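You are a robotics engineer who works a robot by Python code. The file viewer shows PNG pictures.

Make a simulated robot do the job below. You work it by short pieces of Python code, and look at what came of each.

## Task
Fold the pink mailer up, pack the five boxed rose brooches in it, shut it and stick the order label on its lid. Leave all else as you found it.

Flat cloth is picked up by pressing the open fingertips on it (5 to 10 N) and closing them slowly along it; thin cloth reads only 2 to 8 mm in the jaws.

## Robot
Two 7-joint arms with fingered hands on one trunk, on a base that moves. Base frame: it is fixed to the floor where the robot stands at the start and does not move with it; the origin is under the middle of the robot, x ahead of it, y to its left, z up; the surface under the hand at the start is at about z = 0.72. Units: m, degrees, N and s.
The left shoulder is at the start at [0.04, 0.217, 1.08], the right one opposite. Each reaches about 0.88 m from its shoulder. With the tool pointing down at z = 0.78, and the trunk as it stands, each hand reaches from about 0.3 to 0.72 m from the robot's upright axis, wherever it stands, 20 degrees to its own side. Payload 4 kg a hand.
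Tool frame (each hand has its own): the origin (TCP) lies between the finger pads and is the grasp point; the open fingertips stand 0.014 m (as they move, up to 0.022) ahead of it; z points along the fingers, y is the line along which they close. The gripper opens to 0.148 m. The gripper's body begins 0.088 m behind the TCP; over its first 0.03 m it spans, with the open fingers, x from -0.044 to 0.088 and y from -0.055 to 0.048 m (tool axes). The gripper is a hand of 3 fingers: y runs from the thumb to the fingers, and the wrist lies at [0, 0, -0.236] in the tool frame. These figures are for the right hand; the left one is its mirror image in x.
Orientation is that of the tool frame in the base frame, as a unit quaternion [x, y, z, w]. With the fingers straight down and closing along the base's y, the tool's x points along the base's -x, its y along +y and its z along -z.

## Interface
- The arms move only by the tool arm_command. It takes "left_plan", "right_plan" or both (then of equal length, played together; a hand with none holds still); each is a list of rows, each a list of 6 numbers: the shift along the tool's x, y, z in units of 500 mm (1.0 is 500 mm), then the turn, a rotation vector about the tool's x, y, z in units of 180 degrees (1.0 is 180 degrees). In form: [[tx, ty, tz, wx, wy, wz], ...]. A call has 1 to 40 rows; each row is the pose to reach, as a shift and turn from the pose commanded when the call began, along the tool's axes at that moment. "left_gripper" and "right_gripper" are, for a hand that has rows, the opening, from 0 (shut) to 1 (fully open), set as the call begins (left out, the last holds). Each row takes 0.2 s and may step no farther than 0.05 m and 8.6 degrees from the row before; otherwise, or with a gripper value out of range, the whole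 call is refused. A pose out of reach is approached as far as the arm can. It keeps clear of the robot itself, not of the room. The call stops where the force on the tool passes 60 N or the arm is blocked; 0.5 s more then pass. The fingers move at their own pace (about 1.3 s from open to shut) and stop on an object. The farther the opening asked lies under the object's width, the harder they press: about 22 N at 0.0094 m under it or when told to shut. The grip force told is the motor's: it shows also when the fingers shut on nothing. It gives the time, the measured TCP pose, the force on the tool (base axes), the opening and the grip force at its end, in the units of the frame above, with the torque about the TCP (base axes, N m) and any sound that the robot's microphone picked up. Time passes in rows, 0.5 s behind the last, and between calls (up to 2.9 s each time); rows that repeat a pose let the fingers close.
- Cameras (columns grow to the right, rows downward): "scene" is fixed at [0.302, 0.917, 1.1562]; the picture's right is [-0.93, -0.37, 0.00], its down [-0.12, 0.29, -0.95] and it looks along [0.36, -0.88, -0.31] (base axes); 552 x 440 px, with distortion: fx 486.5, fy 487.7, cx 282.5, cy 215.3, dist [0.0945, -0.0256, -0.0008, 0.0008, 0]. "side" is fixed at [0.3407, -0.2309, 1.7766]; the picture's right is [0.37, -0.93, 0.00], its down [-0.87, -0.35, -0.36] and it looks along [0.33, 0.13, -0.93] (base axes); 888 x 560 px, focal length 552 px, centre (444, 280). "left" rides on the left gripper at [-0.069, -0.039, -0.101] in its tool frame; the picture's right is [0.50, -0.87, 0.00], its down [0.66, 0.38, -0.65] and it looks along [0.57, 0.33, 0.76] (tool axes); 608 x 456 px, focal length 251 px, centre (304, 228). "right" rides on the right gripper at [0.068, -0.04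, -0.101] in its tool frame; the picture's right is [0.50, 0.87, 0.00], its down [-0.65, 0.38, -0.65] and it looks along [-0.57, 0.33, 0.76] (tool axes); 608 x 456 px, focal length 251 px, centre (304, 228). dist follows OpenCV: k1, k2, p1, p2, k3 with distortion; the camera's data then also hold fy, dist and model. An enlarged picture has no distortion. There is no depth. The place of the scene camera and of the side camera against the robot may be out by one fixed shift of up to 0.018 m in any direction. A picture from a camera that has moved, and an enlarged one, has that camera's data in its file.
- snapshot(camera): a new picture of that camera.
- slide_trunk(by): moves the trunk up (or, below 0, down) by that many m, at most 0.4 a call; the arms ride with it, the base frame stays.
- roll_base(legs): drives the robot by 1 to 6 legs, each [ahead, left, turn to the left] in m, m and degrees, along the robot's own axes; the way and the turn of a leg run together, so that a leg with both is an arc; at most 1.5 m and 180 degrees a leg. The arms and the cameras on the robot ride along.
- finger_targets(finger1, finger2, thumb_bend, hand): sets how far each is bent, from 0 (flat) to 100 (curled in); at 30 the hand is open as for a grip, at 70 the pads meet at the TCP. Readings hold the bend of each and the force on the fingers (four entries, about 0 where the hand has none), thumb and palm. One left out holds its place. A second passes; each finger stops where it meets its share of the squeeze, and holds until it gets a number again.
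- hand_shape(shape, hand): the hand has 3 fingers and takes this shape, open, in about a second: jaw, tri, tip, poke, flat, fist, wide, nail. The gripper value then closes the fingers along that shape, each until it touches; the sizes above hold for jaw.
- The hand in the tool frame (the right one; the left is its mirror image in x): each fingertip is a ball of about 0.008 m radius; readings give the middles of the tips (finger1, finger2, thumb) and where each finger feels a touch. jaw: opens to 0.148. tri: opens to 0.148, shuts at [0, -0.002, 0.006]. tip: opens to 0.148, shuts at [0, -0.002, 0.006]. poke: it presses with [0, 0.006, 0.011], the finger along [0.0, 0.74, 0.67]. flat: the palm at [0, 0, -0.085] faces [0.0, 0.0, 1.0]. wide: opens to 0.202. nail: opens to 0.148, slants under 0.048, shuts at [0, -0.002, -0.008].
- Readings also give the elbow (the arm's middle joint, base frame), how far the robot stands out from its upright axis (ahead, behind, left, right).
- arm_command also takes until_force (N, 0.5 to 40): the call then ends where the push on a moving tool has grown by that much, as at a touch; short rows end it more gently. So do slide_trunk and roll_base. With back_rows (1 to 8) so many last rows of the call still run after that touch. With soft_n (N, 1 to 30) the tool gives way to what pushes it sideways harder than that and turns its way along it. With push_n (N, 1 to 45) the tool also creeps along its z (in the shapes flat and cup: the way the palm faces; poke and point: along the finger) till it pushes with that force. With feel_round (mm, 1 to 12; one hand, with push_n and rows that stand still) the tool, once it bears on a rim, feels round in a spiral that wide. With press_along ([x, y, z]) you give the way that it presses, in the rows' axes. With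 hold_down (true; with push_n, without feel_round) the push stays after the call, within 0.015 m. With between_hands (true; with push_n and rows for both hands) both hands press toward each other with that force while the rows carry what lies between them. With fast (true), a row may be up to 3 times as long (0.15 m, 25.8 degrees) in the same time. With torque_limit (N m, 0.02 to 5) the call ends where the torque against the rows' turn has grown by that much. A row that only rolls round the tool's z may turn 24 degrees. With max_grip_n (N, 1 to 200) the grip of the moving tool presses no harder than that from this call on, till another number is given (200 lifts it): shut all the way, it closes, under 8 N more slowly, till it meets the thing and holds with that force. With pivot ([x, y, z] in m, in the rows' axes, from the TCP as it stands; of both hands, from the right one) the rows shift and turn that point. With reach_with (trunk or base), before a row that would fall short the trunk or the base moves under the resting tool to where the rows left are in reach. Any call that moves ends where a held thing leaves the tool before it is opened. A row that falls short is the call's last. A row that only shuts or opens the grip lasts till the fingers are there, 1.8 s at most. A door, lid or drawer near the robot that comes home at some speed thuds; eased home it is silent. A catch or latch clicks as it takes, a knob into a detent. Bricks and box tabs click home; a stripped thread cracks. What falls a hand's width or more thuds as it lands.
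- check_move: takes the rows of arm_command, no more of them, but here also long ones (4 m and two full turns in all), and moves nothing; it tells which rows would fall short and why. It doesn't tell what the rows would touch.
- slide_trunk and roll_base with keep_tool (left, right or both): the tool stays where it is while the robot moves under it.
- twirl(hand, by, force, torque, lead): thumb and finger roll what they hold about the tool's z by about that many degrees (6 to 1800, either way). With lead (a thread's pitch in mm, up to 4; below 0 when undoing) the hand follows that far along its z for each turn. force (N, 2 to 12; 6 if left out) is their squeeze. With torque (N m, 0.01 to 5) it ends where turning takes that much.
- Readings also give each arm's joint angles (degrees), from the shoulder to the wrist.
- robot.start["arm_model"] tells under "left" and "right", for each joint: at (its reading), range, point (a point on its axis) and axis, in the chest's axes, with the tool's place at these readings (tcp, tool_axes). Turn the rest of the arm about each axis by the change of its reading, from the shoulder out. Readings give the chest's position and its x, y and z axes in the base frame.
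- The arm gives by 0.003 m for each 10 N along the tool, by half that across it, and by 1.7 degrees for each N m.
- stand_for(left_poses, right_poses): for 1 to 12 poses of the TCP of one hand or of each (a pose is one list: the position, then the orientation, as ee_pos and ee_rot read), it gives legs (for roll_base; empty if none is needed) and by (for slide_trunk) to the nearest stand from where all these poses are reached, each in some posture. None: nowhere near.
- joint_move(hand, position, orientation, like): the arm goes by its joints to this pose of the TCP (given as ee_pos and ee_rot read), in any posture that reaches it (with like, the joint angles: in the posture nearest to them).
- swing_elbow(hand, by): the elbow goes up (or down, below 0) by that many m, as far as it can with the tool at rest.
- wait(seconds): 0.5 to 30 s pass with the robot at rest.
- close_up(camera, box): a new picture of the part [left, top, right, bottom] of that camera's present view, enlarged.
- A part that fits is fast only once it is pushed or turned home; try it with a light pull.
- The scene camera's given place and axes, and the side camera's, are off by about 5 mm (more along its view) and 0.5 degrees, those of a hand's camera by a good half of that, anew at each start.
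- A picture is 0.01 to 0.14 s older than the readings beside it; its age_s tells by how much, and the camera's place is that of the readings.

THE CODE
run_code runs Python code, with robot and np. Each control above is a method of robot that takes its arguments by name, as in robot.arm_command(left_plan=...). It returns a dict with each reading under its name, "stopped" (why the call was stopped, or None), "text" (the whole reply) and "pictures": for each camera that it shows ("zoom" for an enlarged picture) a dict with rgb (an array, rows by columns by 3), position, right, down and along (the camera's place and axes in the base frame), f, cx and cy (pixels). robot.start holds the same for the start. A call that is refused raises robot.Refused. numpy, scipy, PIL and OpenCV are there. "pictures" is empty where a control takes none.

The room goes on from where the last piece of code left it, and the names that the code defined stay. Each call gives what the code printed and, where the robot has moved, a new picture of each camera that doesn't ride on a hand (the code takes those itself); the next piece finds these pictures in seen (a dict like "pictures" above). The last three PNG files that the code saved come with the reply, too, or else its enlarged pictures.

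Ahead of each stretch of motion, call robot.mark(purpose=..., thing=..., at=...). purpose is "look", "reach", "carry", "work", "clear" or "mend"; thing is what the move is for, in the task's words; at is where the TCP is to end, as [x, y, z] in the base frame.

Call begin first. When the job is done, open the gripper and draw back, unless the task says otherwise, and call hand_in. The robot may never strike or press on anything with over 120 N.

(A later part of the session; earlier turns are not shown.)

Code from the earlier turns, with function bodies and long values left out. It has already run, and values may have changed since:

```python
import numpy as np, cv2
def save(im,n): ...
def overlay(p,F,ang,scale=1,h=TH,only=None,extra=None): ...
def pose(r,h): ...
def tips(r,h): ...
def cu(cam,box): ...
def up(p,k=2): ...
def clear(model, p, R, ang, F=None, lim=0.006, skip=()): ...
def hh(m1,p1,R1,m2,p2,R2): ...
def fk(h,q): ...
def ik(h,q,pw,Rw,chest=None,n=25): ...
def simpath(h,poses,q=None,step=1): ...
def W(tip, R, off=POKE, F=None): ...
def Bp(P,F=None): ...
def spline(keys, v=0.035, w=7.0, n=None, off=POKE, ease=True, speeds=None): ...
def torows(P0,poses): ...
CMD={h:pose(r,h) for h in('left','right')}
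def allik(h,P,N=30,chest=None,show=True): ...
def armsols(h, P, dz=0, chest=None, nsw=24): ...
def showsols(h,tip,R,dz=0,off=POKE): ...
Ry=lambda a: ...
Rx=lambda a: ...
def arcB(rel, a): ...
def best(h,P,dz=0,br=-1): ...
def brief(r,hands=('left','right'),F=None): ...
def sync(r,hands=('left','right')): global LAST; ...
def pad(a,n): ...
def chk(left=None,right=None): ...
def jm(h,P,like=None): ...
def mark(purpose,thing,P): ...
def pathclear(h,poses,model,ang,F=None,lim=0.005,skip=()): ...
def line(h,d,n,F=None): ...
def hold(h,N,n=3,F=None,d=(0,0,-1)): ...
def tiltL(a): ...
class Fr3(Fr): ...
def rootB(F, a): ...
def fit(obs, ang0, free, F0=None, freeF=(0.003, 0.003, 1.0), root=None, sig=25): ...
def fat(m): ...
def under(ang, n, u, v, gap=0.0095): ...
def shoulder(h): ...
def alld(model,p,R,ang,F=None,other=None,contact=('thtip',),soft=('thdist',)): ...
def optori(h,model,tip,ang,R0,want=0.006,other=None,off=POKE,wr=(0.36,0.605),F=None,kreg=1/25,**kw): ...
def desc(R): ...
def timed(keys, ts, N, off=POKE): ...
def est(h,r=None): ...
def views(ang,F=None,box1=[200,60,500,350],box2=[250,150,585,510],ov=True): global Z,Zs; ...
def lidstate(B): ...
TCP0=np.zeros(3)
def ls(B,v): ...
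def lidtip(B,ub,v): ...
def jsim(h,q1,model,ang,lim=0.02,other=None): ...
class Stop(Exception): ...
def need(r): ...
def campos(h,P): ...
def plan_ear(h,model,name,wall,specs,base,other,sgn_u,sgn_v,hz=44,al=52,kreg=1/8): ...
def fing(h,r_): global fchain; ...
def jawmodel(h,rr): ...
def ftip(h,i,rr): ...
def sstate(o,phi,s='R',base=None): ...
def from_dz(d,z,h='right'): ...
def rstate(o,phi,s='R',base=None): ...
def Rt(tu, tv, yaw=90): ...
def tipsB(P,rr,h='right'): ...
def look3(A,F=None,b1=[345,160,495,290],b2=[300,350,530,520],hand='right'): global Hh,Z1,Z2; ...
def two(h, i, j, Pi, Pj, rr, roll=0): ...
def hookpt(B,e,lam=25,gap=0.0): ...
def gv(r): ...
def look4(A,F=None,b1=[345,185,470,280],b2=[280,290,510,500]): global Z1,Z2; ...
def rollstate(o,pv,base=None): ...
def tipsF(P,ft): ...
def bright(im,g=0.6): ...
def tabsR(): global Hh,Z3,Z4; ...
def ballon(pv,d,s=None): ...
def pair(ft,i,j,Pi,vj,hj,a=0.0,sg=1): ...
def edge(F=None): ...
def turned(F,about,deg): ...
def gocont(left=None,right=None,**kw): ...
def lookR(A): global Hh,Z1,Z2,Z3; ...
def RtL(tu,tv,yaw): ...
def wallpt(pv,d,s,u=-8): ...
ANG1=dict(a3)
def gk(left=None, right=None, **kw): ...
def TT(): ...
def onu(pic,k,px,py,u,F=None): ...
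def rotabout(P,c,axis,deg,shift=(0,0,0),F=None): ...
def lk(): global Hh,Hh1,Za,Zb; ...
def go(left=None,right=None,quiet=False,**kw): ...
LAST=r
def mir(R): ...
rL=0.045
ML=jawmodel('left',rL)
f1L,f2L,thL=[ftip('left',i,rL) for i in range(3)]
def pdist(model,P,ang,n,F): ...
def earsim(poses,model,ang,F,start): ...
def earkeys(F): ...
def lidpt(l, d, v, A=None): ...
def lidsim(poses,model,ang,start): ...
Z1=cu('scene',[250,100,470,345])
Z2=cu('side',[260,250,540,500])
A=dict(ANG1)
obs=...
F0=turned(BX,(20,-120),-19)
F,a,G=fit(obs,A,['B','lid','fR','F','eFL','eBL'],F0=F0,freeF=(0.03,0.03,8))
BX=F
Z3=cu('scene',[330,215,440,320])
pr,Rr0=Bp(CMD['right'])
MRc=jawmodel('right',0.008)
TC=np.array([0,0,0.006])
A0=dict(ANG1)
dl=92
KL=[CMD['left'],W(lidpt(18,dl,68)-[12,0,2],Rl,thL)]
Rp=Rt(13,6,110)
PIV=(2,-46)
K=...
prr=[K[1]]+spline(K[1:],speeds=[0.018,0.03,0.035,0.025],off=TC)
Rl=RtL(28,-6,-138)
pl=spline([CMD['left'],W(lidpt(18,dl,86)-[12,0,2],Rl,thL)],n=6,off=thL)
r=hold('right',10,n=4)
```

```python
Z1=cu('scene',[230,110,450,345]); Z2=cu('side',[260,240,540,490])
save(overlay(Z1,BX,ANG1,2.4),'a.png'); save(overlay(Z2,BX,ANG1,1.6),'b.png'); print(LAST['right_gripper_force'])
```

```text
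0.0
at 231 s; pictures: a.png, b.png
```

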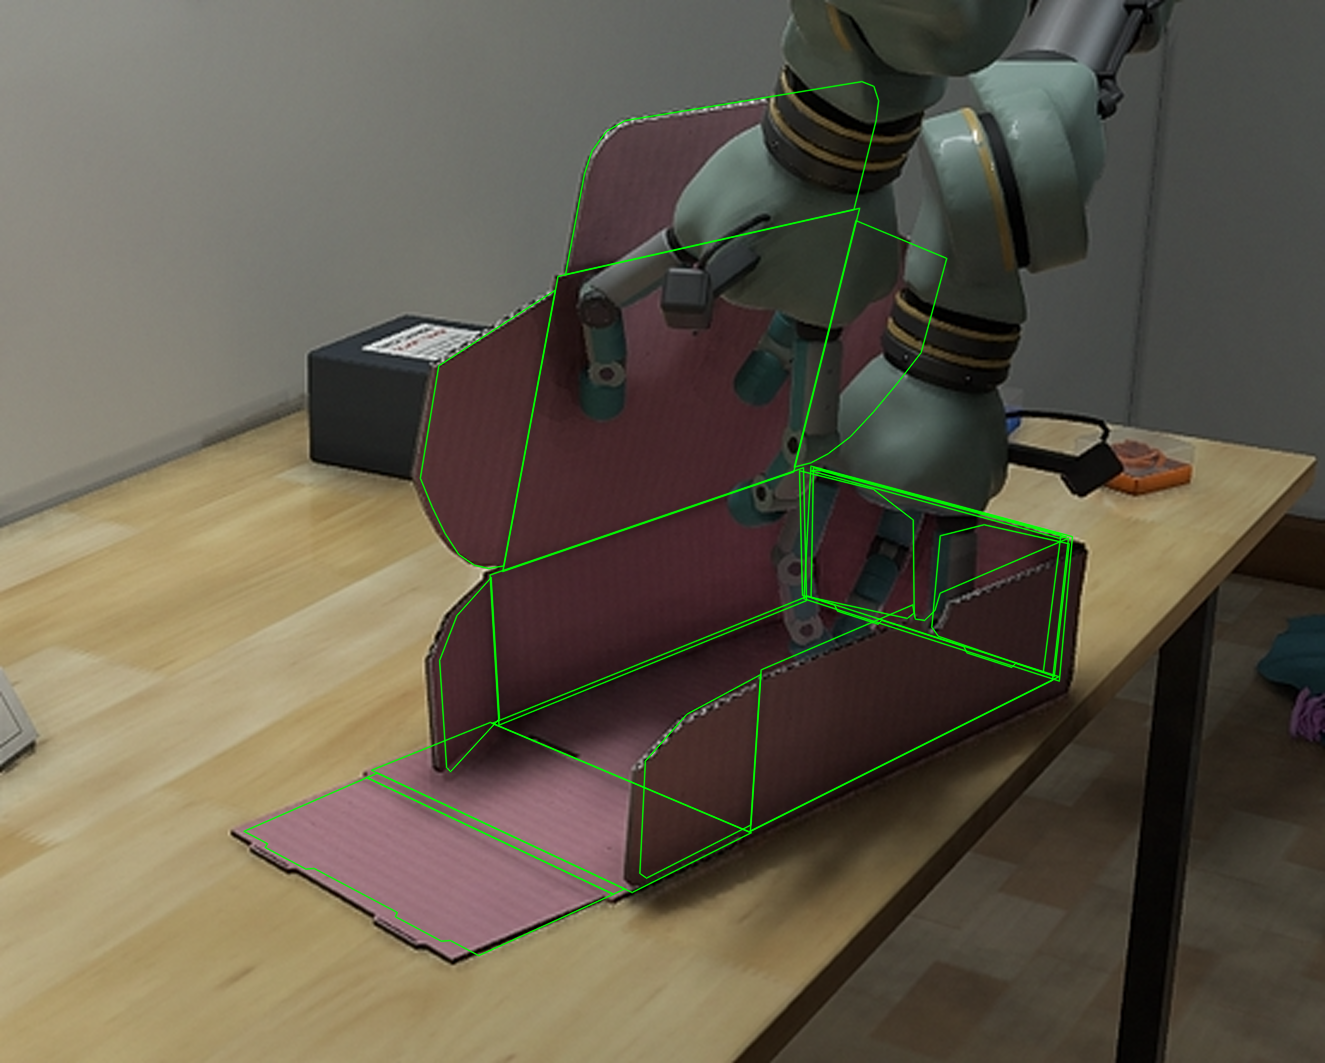

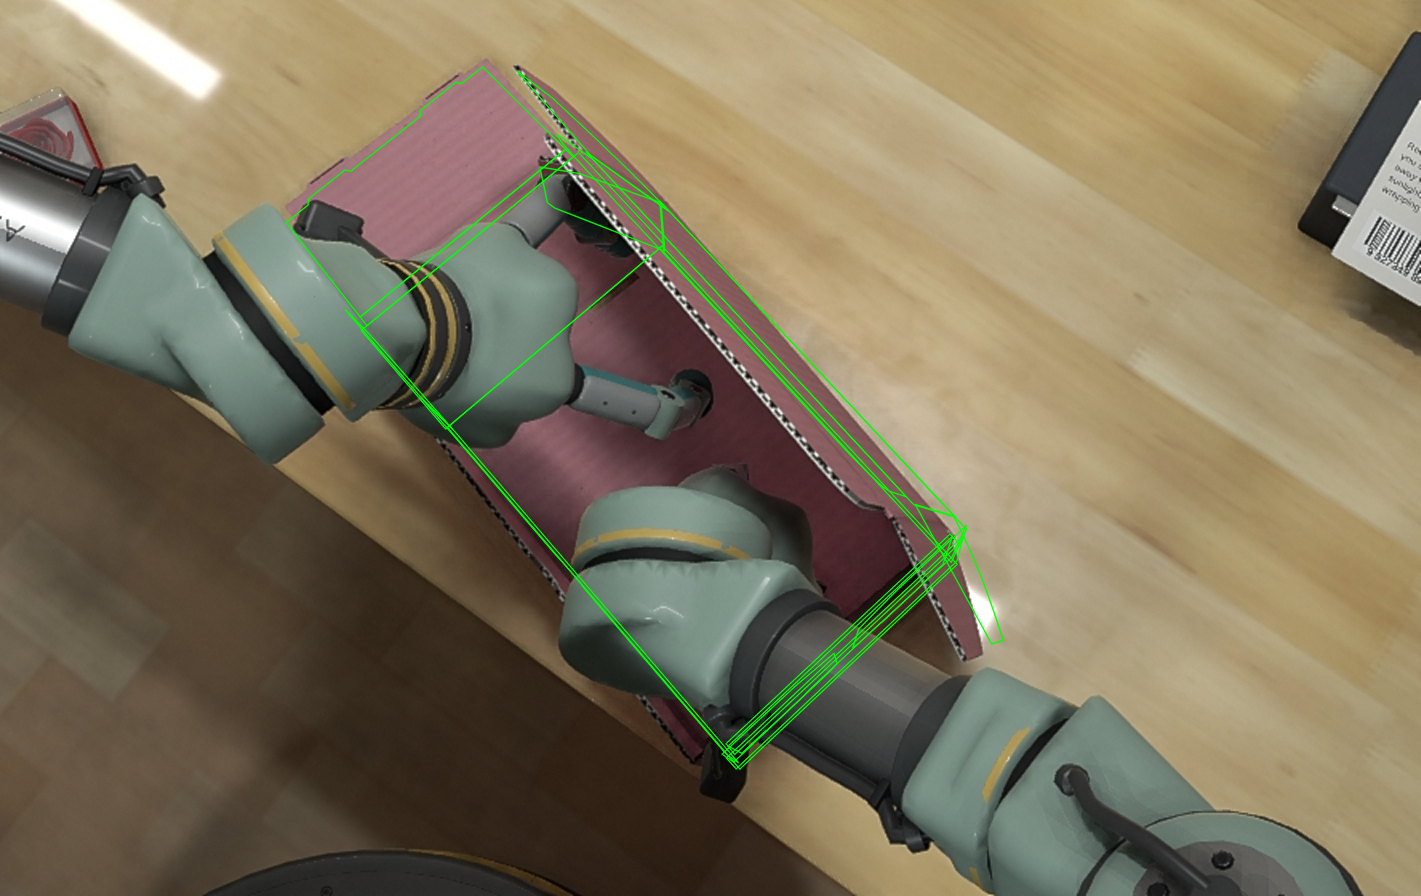

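```python
obs=[(Z1,2.4,'iL',70.5,273.8,3,232,831),(Z1,2.4,'iL',-70.5,273.8,3,453,959),(Z1,2.4,'oL',77.6,195,3,364,773),(Z1,2.4,'oL',-77.6,195,3,614,899),(Z2,1.6,'iL',70.5,273.8,3,487,59),
 (Z2,1.6,'base',55,113.5,3,637,274),(Z2,1.6,'fR',268.7,-174,1.5,965,659),(Z2,1.6,'fL',268.7,174,1.5,516,67),(Z2,1.6,'fR',292,-108.7,1.5,893,520),
 (Z1,2.4,'B',150,117,1.5,485,574),(Z1,2.4,'fL',268.7,174,1.5,433,366),(Z1,2.4,'eFL',-132.7,188.3,1.5,635,768),(Z1,2.4,'F',-150.6,-117,1.5,1083,547),(Z1,2.4,'eFL',-83,188.3,1.5,628,876),
 (Z1,2.4,'eBL',83,188.3,1.5,437,767),(Z1,2.4,'base',-76.3,-120,0,1068,692),(Z2,1.6,'F',-150.6,-117,1.5,696,761)]
F,a,G=fit(obs,ANG1,['B','lid','fR','F'],freeF=(0.03,0.03,8))
BX=F; ANG1.update(a); A0=dict(ANG1); print(edge(), BX.o,BX.a); TT()
MRn=jawmodel('right',[0.047,0.017,0.008]); PRn=pose(LAST,'right')
Rl=RtL(30,-6,-136)
K=[CMD['left'],W(lidpt(5,dl,84),Rl,thL),W(lidpt(-26,dl,82),Rl,thL),W(lidpt(10,dl,96)+[-10,0,-4],RtL(30,-2,-128),thL)]
pl=spline(K,speeds=[0.016,0.014,0.025],off=thL)
lidsim(pl,ML,A0,K[0]); print(chk(left=pl))
```

```text
shift [-5.   4.7  0. ] turn -2.15 {'B': 84.2, 'lid': 19.9, 'fR': 16.8, 'F': 87.4, 'eFR': 90.0, 'eBR': 90.0, 'eFL': -0.5, 'eBL': 26.1, 'oR': 90.0, 'sR': 82.0, 'iR': 98.0} res mm [0.3, -1.0, 0.9, -0.7, 0.6, -1.4, 0.4, -0.9, 0.3, 0.0, -0.3, 1.3, -0.0, -0.0, -0.3, 0.1, 0.0, -1.2, 0.0, 0.5, 0.1, 0.8, -0.5, -0.1, 0.1, 0.7, -0.6, 1.4, -0.6, -0.0, -0.5, 0.1, -0.3, -0.4]
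[-83, -112, -142, -177] [ 0.50332092 -0.07630583  0.71928545] -27.764944901336122
left [[-25.1, 61.8, 127.9], [21.5, 7.1, 159.1], [42.4, 83.3, 162.7]] [50.0, 50.0, 50.0]
right [[-41.4, -41.9, 13.5], [15.6, -34.5, 24.6], [7.3, -51.7, 20.8]] [49.0, 65.0, 70.0]
[ 47.  83. 162.] 20 0 1.4 thprox {'tuck:thmid': 7.8, 'tuck:thprox': 2.0, 'fL:thmid': 6.8, 'fL:thprox': 3.6} (25, 'f2prox', 'wrist')
[ 58.  84. 165.] 14 0 0.6 thtip {'tuck:thprox': 5.2, 'fL:thprox': 5.8} (30, 'palm', 'wrist')
[ 72.  84. 167.] 6 0 0.2 thtip {} (33, 'palm', 'wrist')
[ 87.  84. 166.] -4 0 0.5 thtip {} (38, 'palm', 'wrist')
[103.  83. 163.] -14 0 0.4 thtip {} (44, 'palm', 'wrist')
[117.  82. 160.] -23 0 0.7 thtip {} (51, 'palm', 'wrist')
[124.  82. 158.] -27 0 0.8 thtip {} (54, 'palm', 'wrist')
[116.  84. 159.] -27 0 7.1 thtip {} (50, 'palm', 'wrist')
[ 94.  89. 160.] -27 0 26.6 thtip {} (41, 'palm', 'wrist')
[ 70.  94. 161.] -27 0 47.6 thtip {} (35, 'palm', 'wrist')
[ 57.  96. 162.] -27 0 58.7 thtip {} (33, 'palm', 'wrist')
every row is in reach
left fingertips at the last pose, as now bent (base frame): [[0.528, -0.015, 0.847], [0.553, -0.082, 0.88], [0.598, -0.018, 0.883]]
at 231 s; pictures: scene, side
```

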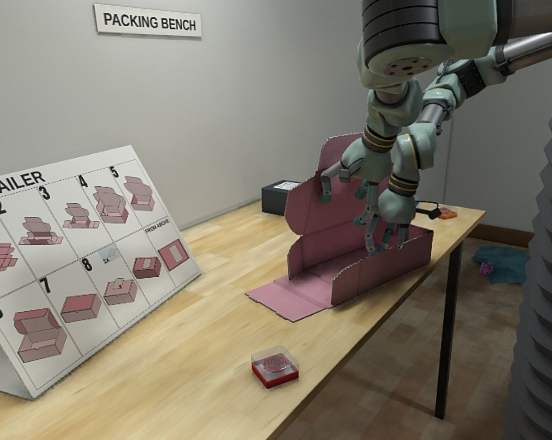

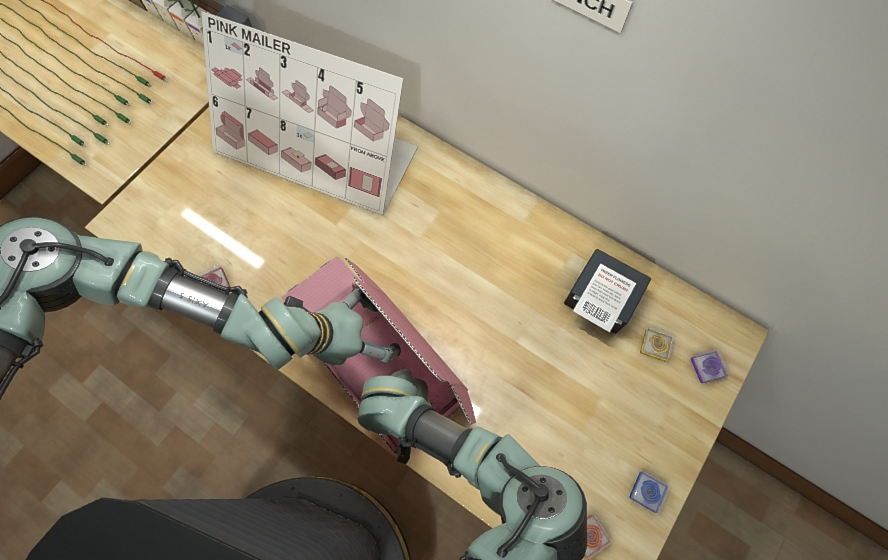

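```python
mark('work','pink mailer lid',pl[6])
r=gk(left=pl[:7],until_force=3.5); TT()
Z1=cu('scene',[230,110,450,345]); Z2=cu('side',[260,240,540,490])
A=dict(ANG1); A['lid']=-27
save(overlay(Z1,BX,A,2.4),'a.png'); save(overlay(Z2,BX,A,1.6),'b.png')
```

```text
t 234.7 stopped: None chest z 1.2274
  left thumb [123.4  83.  159.5] tcp [ 91.   51.3 151.7] F [-1.5  0.5 -0.3] ff [0.0, 0.0, 0.0, 0.1, 2.2, 0.1] q [83, 8, -108, 78, 78, -53, -65] w 0.0743 err 1.6 0.4
  right thumb [  9.2 -53.2  13.5] tcp [  6.2 -49.4  18.6] F [ 0.3 -0.4  9.8] ff [0.0, 0.0, 0.0, 0.0, 0.0, 0.1] q [71, 27, -113, 98, 70, -72, 24] w 0.0 err 8.0 1.3
  > left joints allow a turn about the tool's z of: [110.0, -250.0]
  + left_touch [None, None, [0.0046, -0.0498, 0.0143]]
  + right_still pressing with 10
left [[56.7, 61.3, 123.3], [102.2, 6.9, 156.3], [123.4, 83.0, 159.5]] [50.0, 50.0, 50.0]
right [[1.0, -46.1, 12.1], [10.1, -41.4, 12.9], [9.2, -53.2, 13.5]] [71.0, 70.0, 70.0]
at 235 s; pictures: scene, side, a.png, b.png
```

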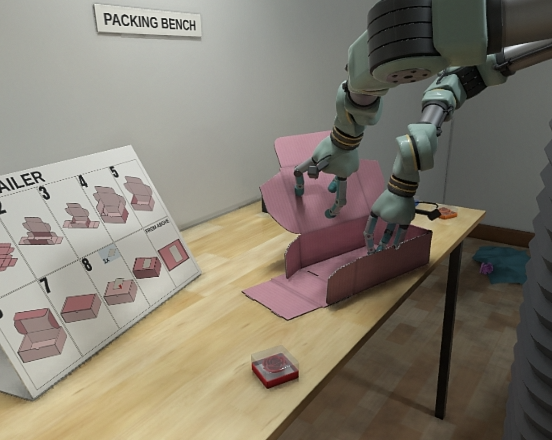

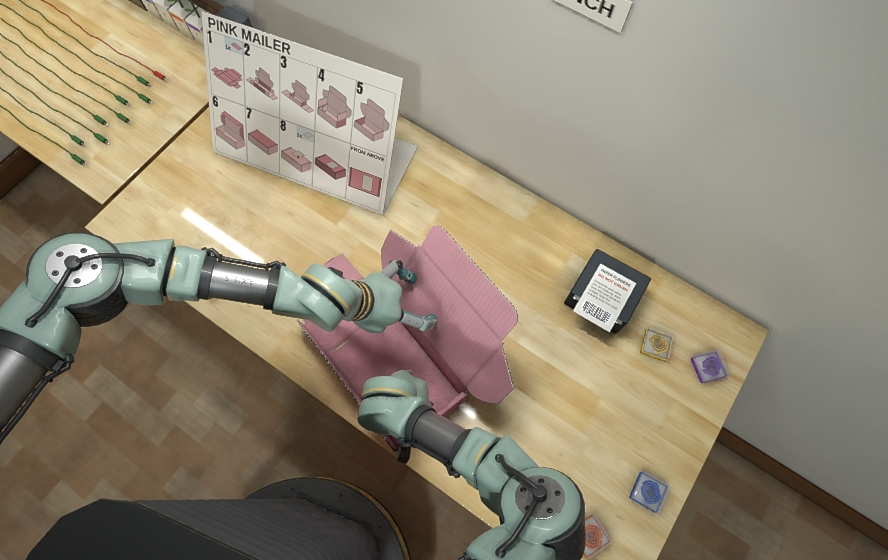

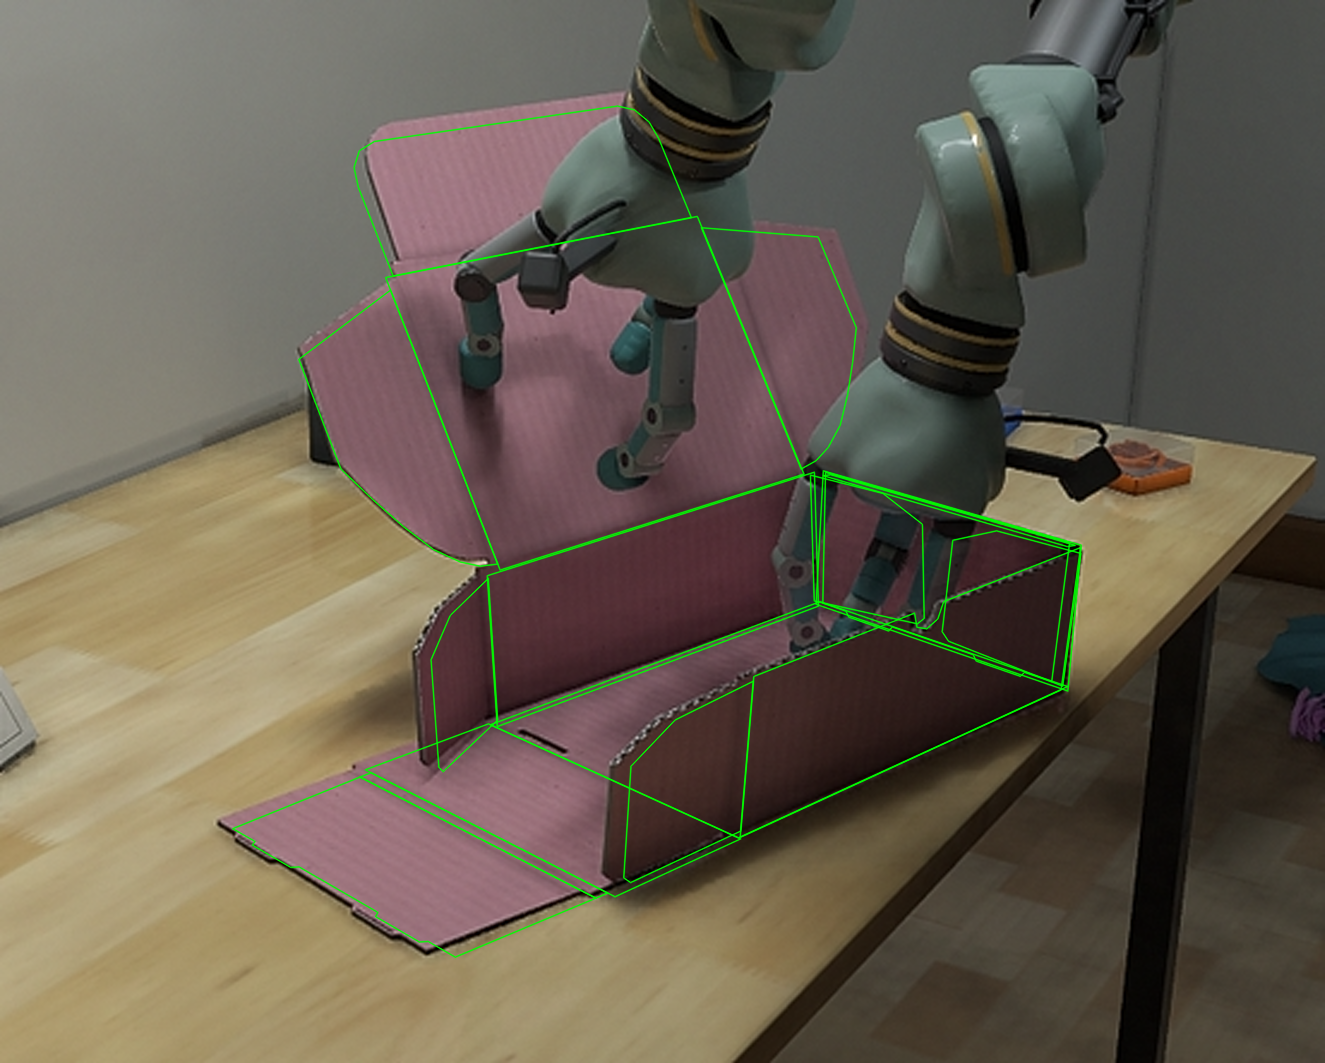

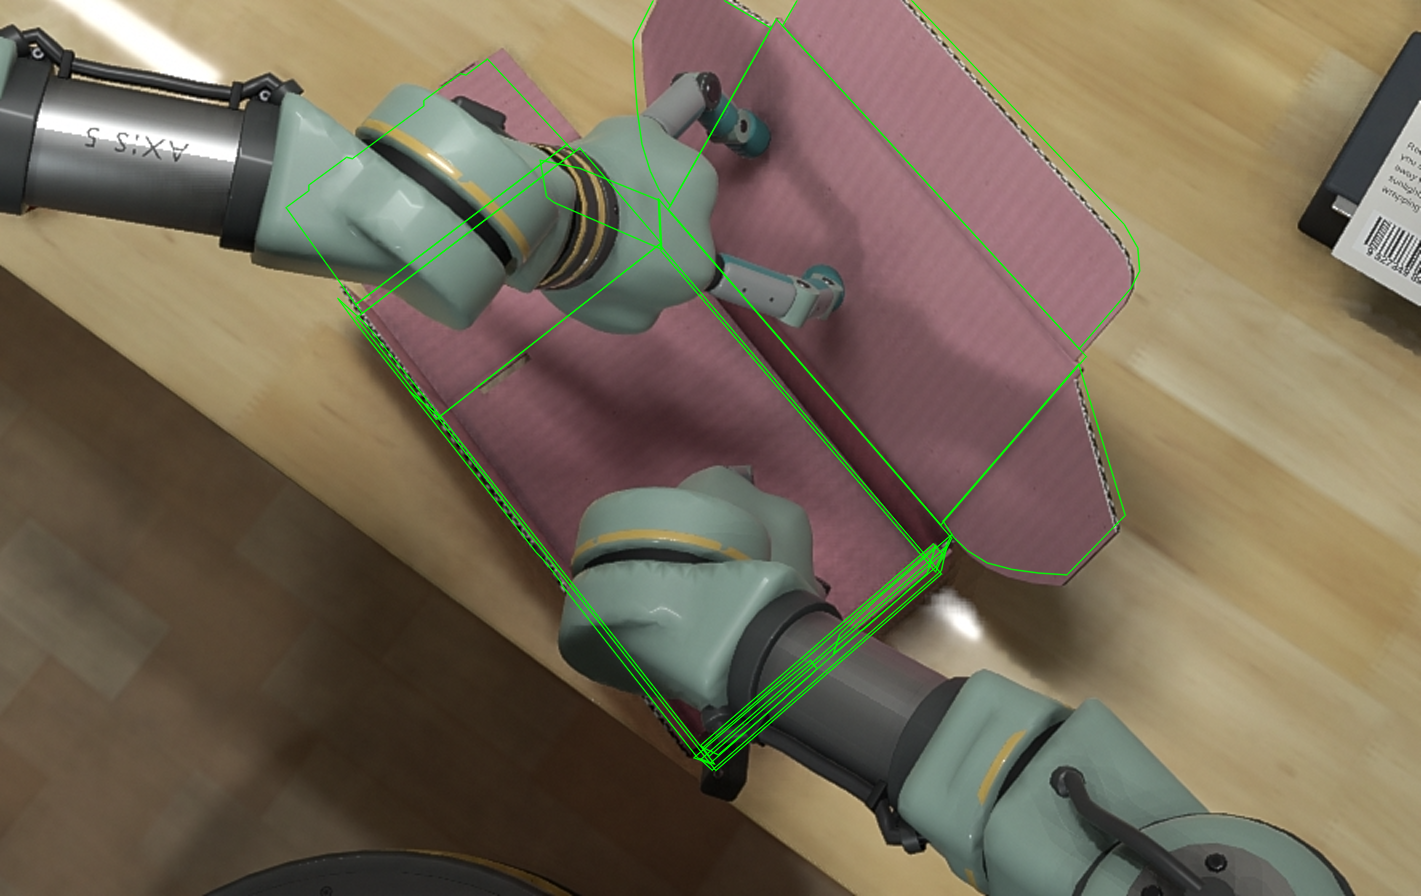

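```python
obs=[(Z1,2.4,'iL',70.5,273.8,3,218,822),(Z1,2.4,'iL',-70.5,273.8,3,427,950),(Z1,2.4,'oL',77.6,195,3,353,766),(Z2,1.6,'iL',70.5,273.8,3,501,48),
 (Z2,1.6,'base',-25,113.5,3,527,357),(Z2,1.6,'fR',268.7,-174,1.5,1116,529),(Z2,1.6,'fR',292,-108.7,1.5,1078,367),
 (Z1,2.4,'B',150,117,1.5,479,569),(Z1,2.4,'fL',268.7,174,1.5,300,349),(Z1,2.4,'eFL',-132.7,188.3,1.5,614,763),(Z1,2.4,'F',-150.6,-117,1.5,1080,551),(Z1,2.4,'eFL',-83,188.3,1.5,608,870),
 (Z1,2.4,'eBL',83,188.3,1.5,424,762),(Z1,2.4,'base',-76.3,-120,0,1066,694)]
A=dict(ANG1); A['lid']=-25
F,a,G=fit(obs,A,['B','lid','fR','F'],freeF=(0.03,0.03,8))
BX=F; ANG1.update(a); ANG1['lid']=20; A0=dict(ANG1); print(edge(), BX.o,BX.a); TT()
PIV=(1000*BX.l(tips(LAST,'right').mean(0)))[:2]; print(PIV)
for d in (24,26,28,30): print(d,edge(turned(BX,PIV,d)))
rot=28; BXe=turned(BX,PIV,rot)
MRn=jawmodel('right',0.008); PRn=pose(LAST,'right')
Rq=RtL(6,0,-62)
Pq=W((-60,100,24),Rq,f2L)
K=[CMD['left'],W(lidpt(10,dl,110)+[-22,0,-6],RtL(24,-2,-118),thL),W((-48,100,108),RtL(8,0,-70),f2L),W((-56,100,66),Rq,f2L),Pq]
pl=spline(K,speeds=[0.035,0.035,0.03,0.025],off=TCP0)
for P in pl: print(tipsB(P,rL,'left'),clear(ML,*Bp(P),{**A0,'lid':-25},BX,0.008),hh(ML,*P,MRn,*PRn),np.hypot(*campos('left',P)[:2]).round(3))
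print(chk(left=pl)); Pe=W((-68,100,22),RtL(6,0,-75),f2L,BXe); print(best('left',Pe),np.hypot(*campos('left',Pe)[:2]),hh(ML,*Pe,MRn,*PRn))
```

```text
shift [2.8 1.6 0. ] turn -1.52 {'B': 84.2, 'lid': -24.3, 'fR': 18.8, 'F': 87.0, 'eFR': 90.0, 'eBR': 90.0, 'eFL': -0.5, 'eBL': 26.1, 'oR': 90.0, 'sR': 82.0, 'iR': 98.0} res mm [0.6, -0.8, 1.5, -0.1, 0.9, -1.0, 0.6, 0.7, 0.3, 0.2, -0.1, -0.5, -0.7, 2.9, -0.7, 1.1, -1.3, 1.6, -0.2, 0.5, 0.0, -0.1, -0.8, 2.1, -0.1, -0.2, -1.3, 0.2]
[-83, -115, -148, -186] [ 0.50656906 -0.07624305  0.71928545] -29.28946318078254
left [[52.3, 61.2, 123.3], [99.2, 7.9, 156.3], [118.3, 84.6, 159.5]] [50.0, 50.0, 50.0]
right [[-0.6, -47.7, 12.1], [8.4, -42.8, 12.9], [7.8, -54.6, 13.5]] [71.0, 70.0, 70.0]
[  5.19449509 -48.35577723]
24 [-112, -96, -80, -62]
26 [-114, -94, -75, -52]
28 [-116, -93, -69, -42]
30 [-119, -91, -64, -32]
[[43, 62, 125], [92, 11, 157], [108, 88, 159]] {} (52, 'palm', 'wrist') 0.581
[[21, 65, 129], [75, 19, 161], [85, 96, 161]] {} (48, 'palm', 'wrist') 0.562
[[-5, 67, 133], [55, 28, 163], [57, 106, 161]] {} (46, 'palm', 'wrist') 0.539
[[-27, 69, 135], [39, 37, 163], [32, 115, 159]] {} (47, 'palm', 'wrist') 0.519
[[-46, 72, 134], [23, 48, 161], [8, 124, 155]] {} (52, 'palm', 'wrist') 0.5
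[[-64, 75, 132], [8, 60, 157], [-16, 134, 149]] {} (60, 'palm', 'wrist') 0.484
[[-81, 78, 128], [-6, 72, 150], [-38, 142, 142]] {} (68, 'palm', 'wrist') 0.469
[[-95, 81, 123], [-20, 82, 142], [-59, 149, 133]] {} (76, 'palm', 'wrist') 0.455
[[-107, 81, 116], [-31, 91, 132], [-78, 153, 123]] {} (83, 'palm', 'wrist') 0.442
[[-115, 78, 107], [-41, 98, 120], [-95, 153, 111]] {} (89, 'palm', 'wrist') 0.43
[[-121, 73, 97], [-49, 100, 107], [-108, 150, 98]] {} (91, 'palm', 'wrist') 0.417
[[-124, 65, 69], [-55, 99, 77], [-119, 143, 70]] {} (86, 'wrist', 'wrist') 0.404
[[-126, 63, 42], [-58, 99, 50], [-124, 141, 43]] {} (78, 'wrist', 'wrist') 0.399
[[-128, 63, 25], [-59, 99, 32], [-125, 141, 25]] {'F:f2tip': 7.4} (77, 'wrist', 'wrist') 0.398
[[-128, 63, 17], [-60, 100, 24], [-126, 141, 17]] {'F:f2dist': 7.5, 'F:f2tip': 6.5, 'table:f1tip': 7.3, 'table:thtip': 7.6} (77, 'wrist', 'wrist') 0.398
every row is in reach
left fingertips at the last pose, as now bent (base frame): [[0.425, 0.04, 0.738], [0.502, 0.039, 0.745], [0.465, 0.108, 0.737]]
([63, 19, -106, 107, 78, -91, 48], 37) 0.2883731570854678 (59, 'wrist', 'wrist')
at 235 s; pictures: scene, side
```

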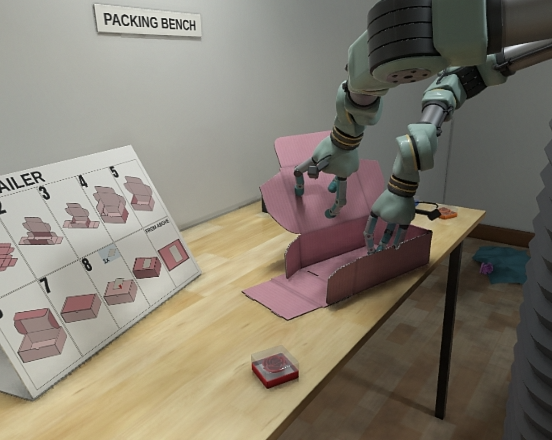

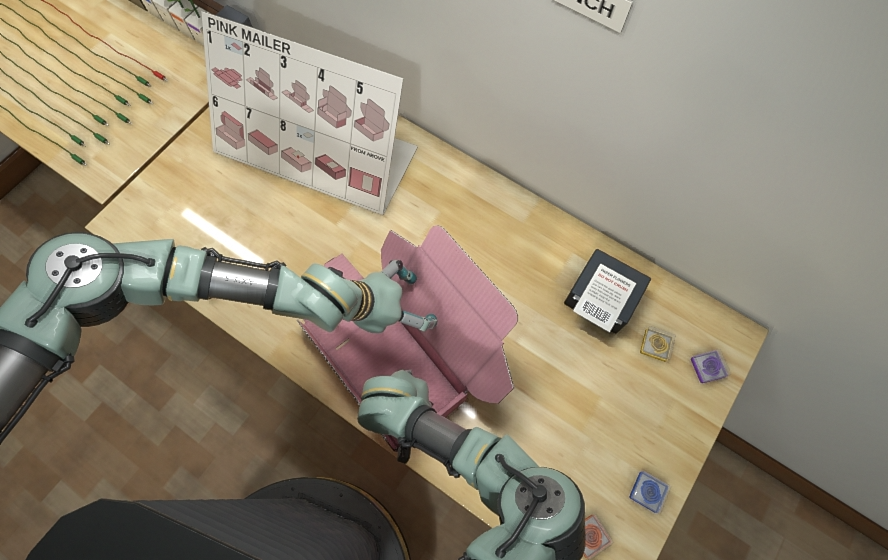

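```python
mark('mend','pink mailer',pl[-1])
r=gk(left=pl); TT()
Z1=cu('scene',[230,110,450,345]); Z2=cu('side',[260,220,540,490])
A=dict(ANG1); A['lid']=0
save(overlay(Z1,BX,A,2.4),'a.png'); save(overlay(Z2,BX,A,1.6),'b.png')
```

```text
t 238.2 stopped: None chest z 1.2288
  left thumb [-127.4  142.5   18.2] tcp [-105.7  101.6   26.3] F [0.  0.1 0.8] ff [0.0, 0.0, 0.1, 0.0, 0.0, 0.0] q [76, 18, -118, 93, 85, -66, 13] w 0.0746 err 1.1 0.4
  right thumb [  7.7 -54.6  13.4] tcp [  4.6 -50.8  18.5] F [ 0.9 -1.1 10.6] ff [0.0, 0.1, 0.0, 0.0, 0.0, 0.0] q [71, 27, -113, 98, 70, -72, 24] w 0.0 err 8.1 1.2
  > left joints allow a turn about the tool's z of: [180.0, -160.0]
  + right_still pressing with 10
left [[-128.3, 62.9, 17.5], [-59.7, 99.8, 25.1], [-127.4, 142.5, 18.2]] [50.0, 50.0, 50.0]
right [[-0.8, -47.7, 12.1], [8.3, -42.8, 12.8], [7.7, -54.6, 13.4]] [71.0, 70.0, 70.0]
at 238 s; pictures: scene, side, a.png, b.png
```

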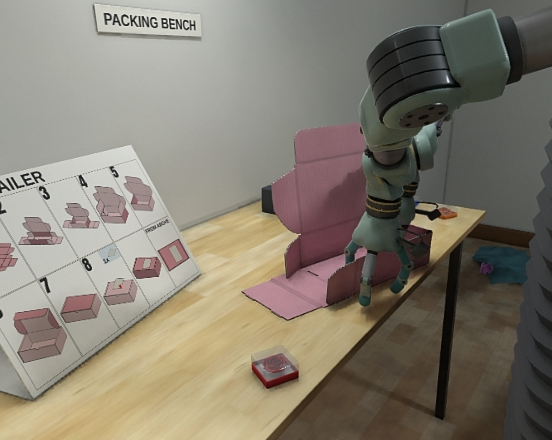

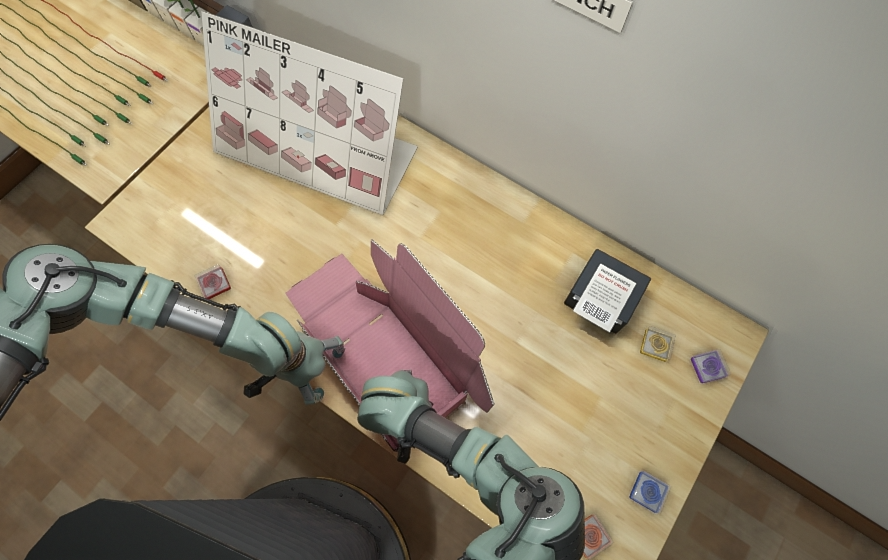

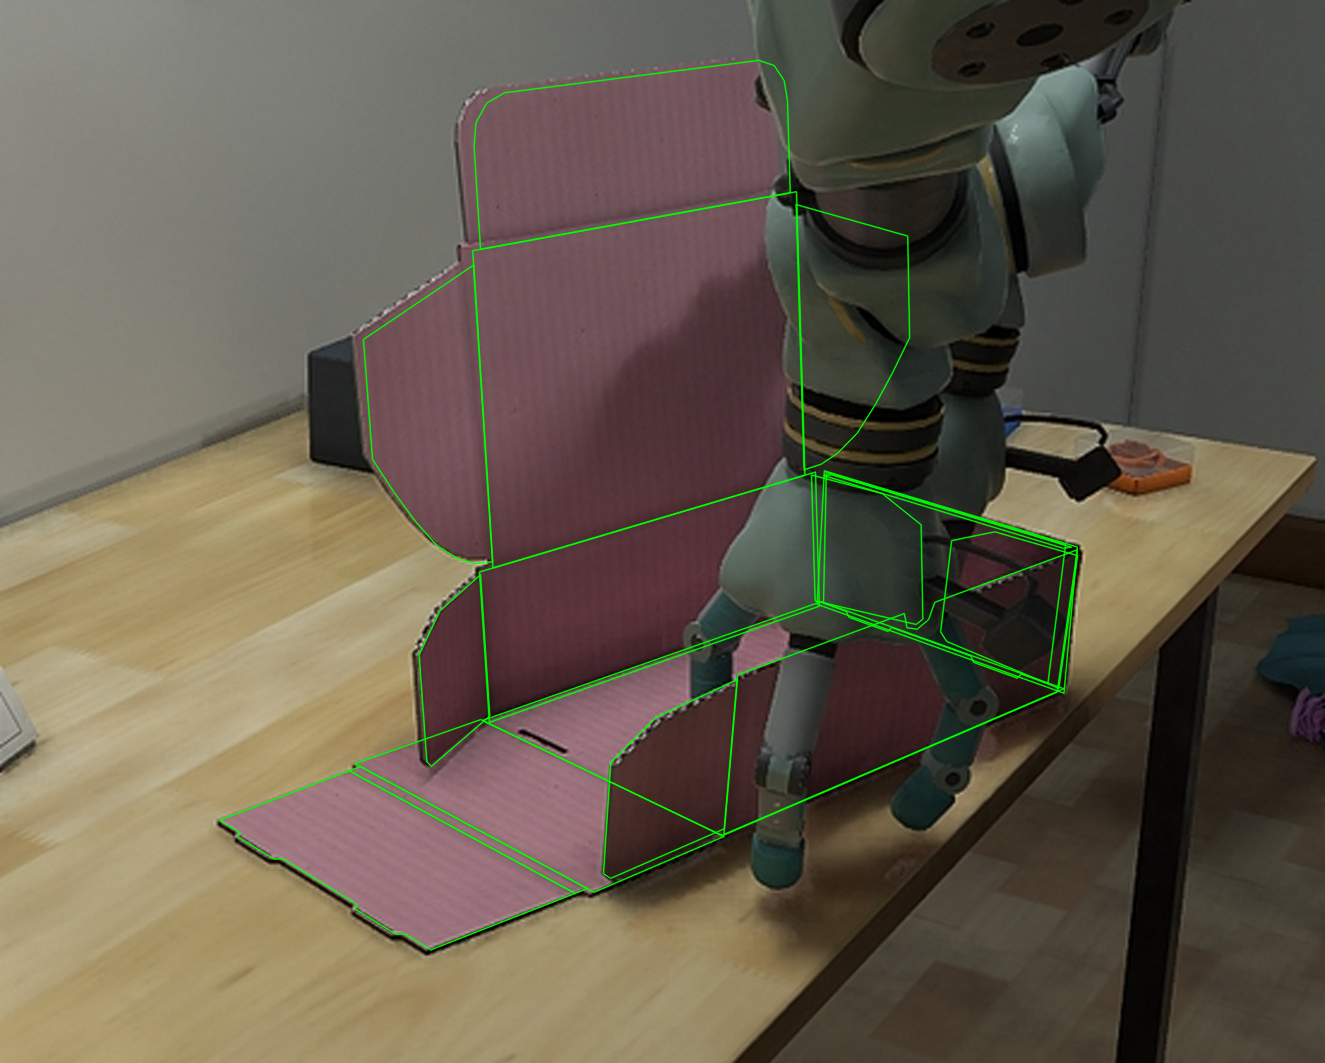

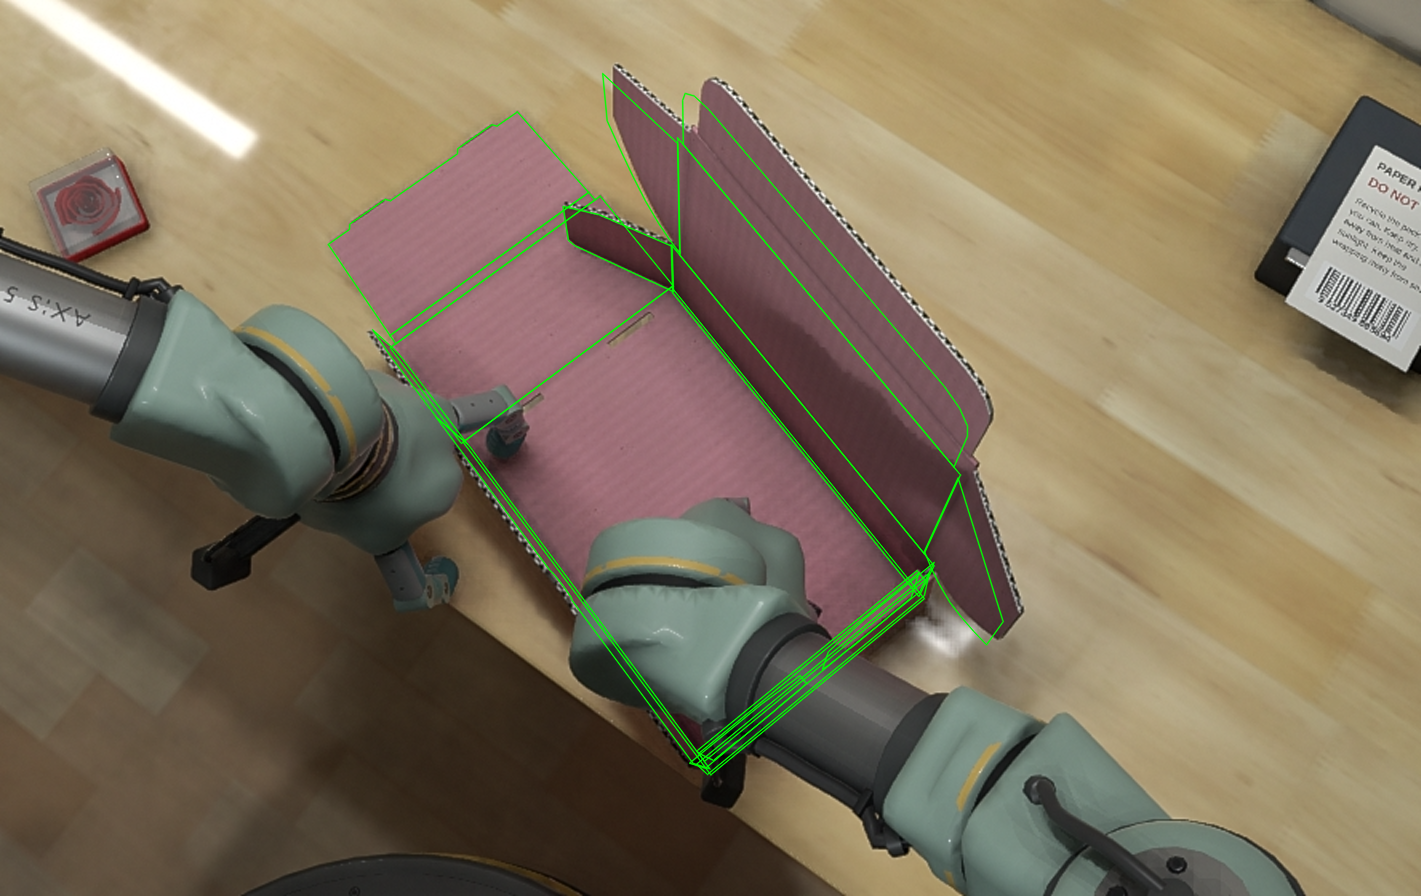

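```python
ANG1['lid']=-4; A0=dict(ANG1)
rot=28.5
K=[CMD['left']]+[W((-67.5,100,22),RtL(6,0,-62-13*d/rot),f2L,turned(BX,PIV,d)) for d in (0,7,14,21,rot)]
pl=spline(K,v=0.014,off=f2L); print(len(pl),chk(left=pl))
mark('mend','pink mailer',pl[-1])
CMD['right']=pose(LAST,'right'); r=hold('right',5,n=2)
r=gk(left=pl); TT()
BXe=turned(BX,PIV,rot)
Z1=cu('scene',[250,110,470,355]); Z2=cu('side',[240,260,540,500])
save(overlay(Z1,BXe,ANG1,2.4),'a.png'); save(overlay(Z2,BXe,ANG1,1.6),'b.png')
```

```text
9 every row is in reach
left fingertips at the last pose, as now bent (base frame): [[0.341, 0.008, 0.735], [0.416, 0.027, 0.743], [0.362, 0.084, 0.737]]
t 238.8 stopped: None chest z 1.2287
  left thumb [-127.2  142.3   18. ] tcp [-105.5  101.5   26.1] F [-0.5  0.2  0.8] ff [0.0, 0.0, 0.0, 0.0, 0.1, 0.0] q [76, 18, -118, 93, 85, -66, 13] w 0.0746 err 0.9 0.4
  right thumb [  7.7 -54.6  13.5] tcp [  4.6 -50.8  18.6] F [ 1.4 -1.3  6.4] ff [0.0, 0.0, 0.1, 0.0, 0.0, 0.0] q [71, 27, -113, 98, 70, -72, 24] w 0.0 err 0.0 0.0
  > right joints allow a turn about the tool's z of: [160.0, -210.0]
  + left_mean force [0.07, 0.17, 0.28]
  + right_mean force [0.86, -1.76, 8.48]
  + right_still pressing with 5
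t 241.2 stopped: None chest z 1.2287
  left thumb [-203.3   71.7   17.9] tcp [-171.6   37.8   25.1] F [1.1 1.3 0.3] ff [0.1, 2.0, 0.0, 0.0, 0.0, 0.0] q [74, 15, -120, 108, 77, -77, 53] w 0.0743 err 2.8 0.4
  right thumb [  6.1 -53.4  13.2] tcp [  3.  -49.6  18.3] F [-0.8 -0.4  4.8] ff [0.0, 0.0, 0.1, 0.0, 0.0, 0.0] q [71, 27, -113, 98, 70, -72, 24] w 0.0 err 2.0 0.2
  > left joints allow a turn about the tool's z of: [230.0, -120.0]
  + left_touch [None, [0.0328, 0.0203, 0.0058], None]
  + right_still pressing with 5
left [[-183.4, -5.3, 15.6], [-128.1, 48.8, 23.2], [-203.3, 71.7, 17.9]] [50.0, 50.0, 50.0]
right [[-2.4, -46.5, 11.9], [6.7, -41.6, 12.6], [6.1, -53.4, 13.2]] [71.0, 70.0, 70.0]
at 241 s; pictures: scene, side, a.png, b.png
```

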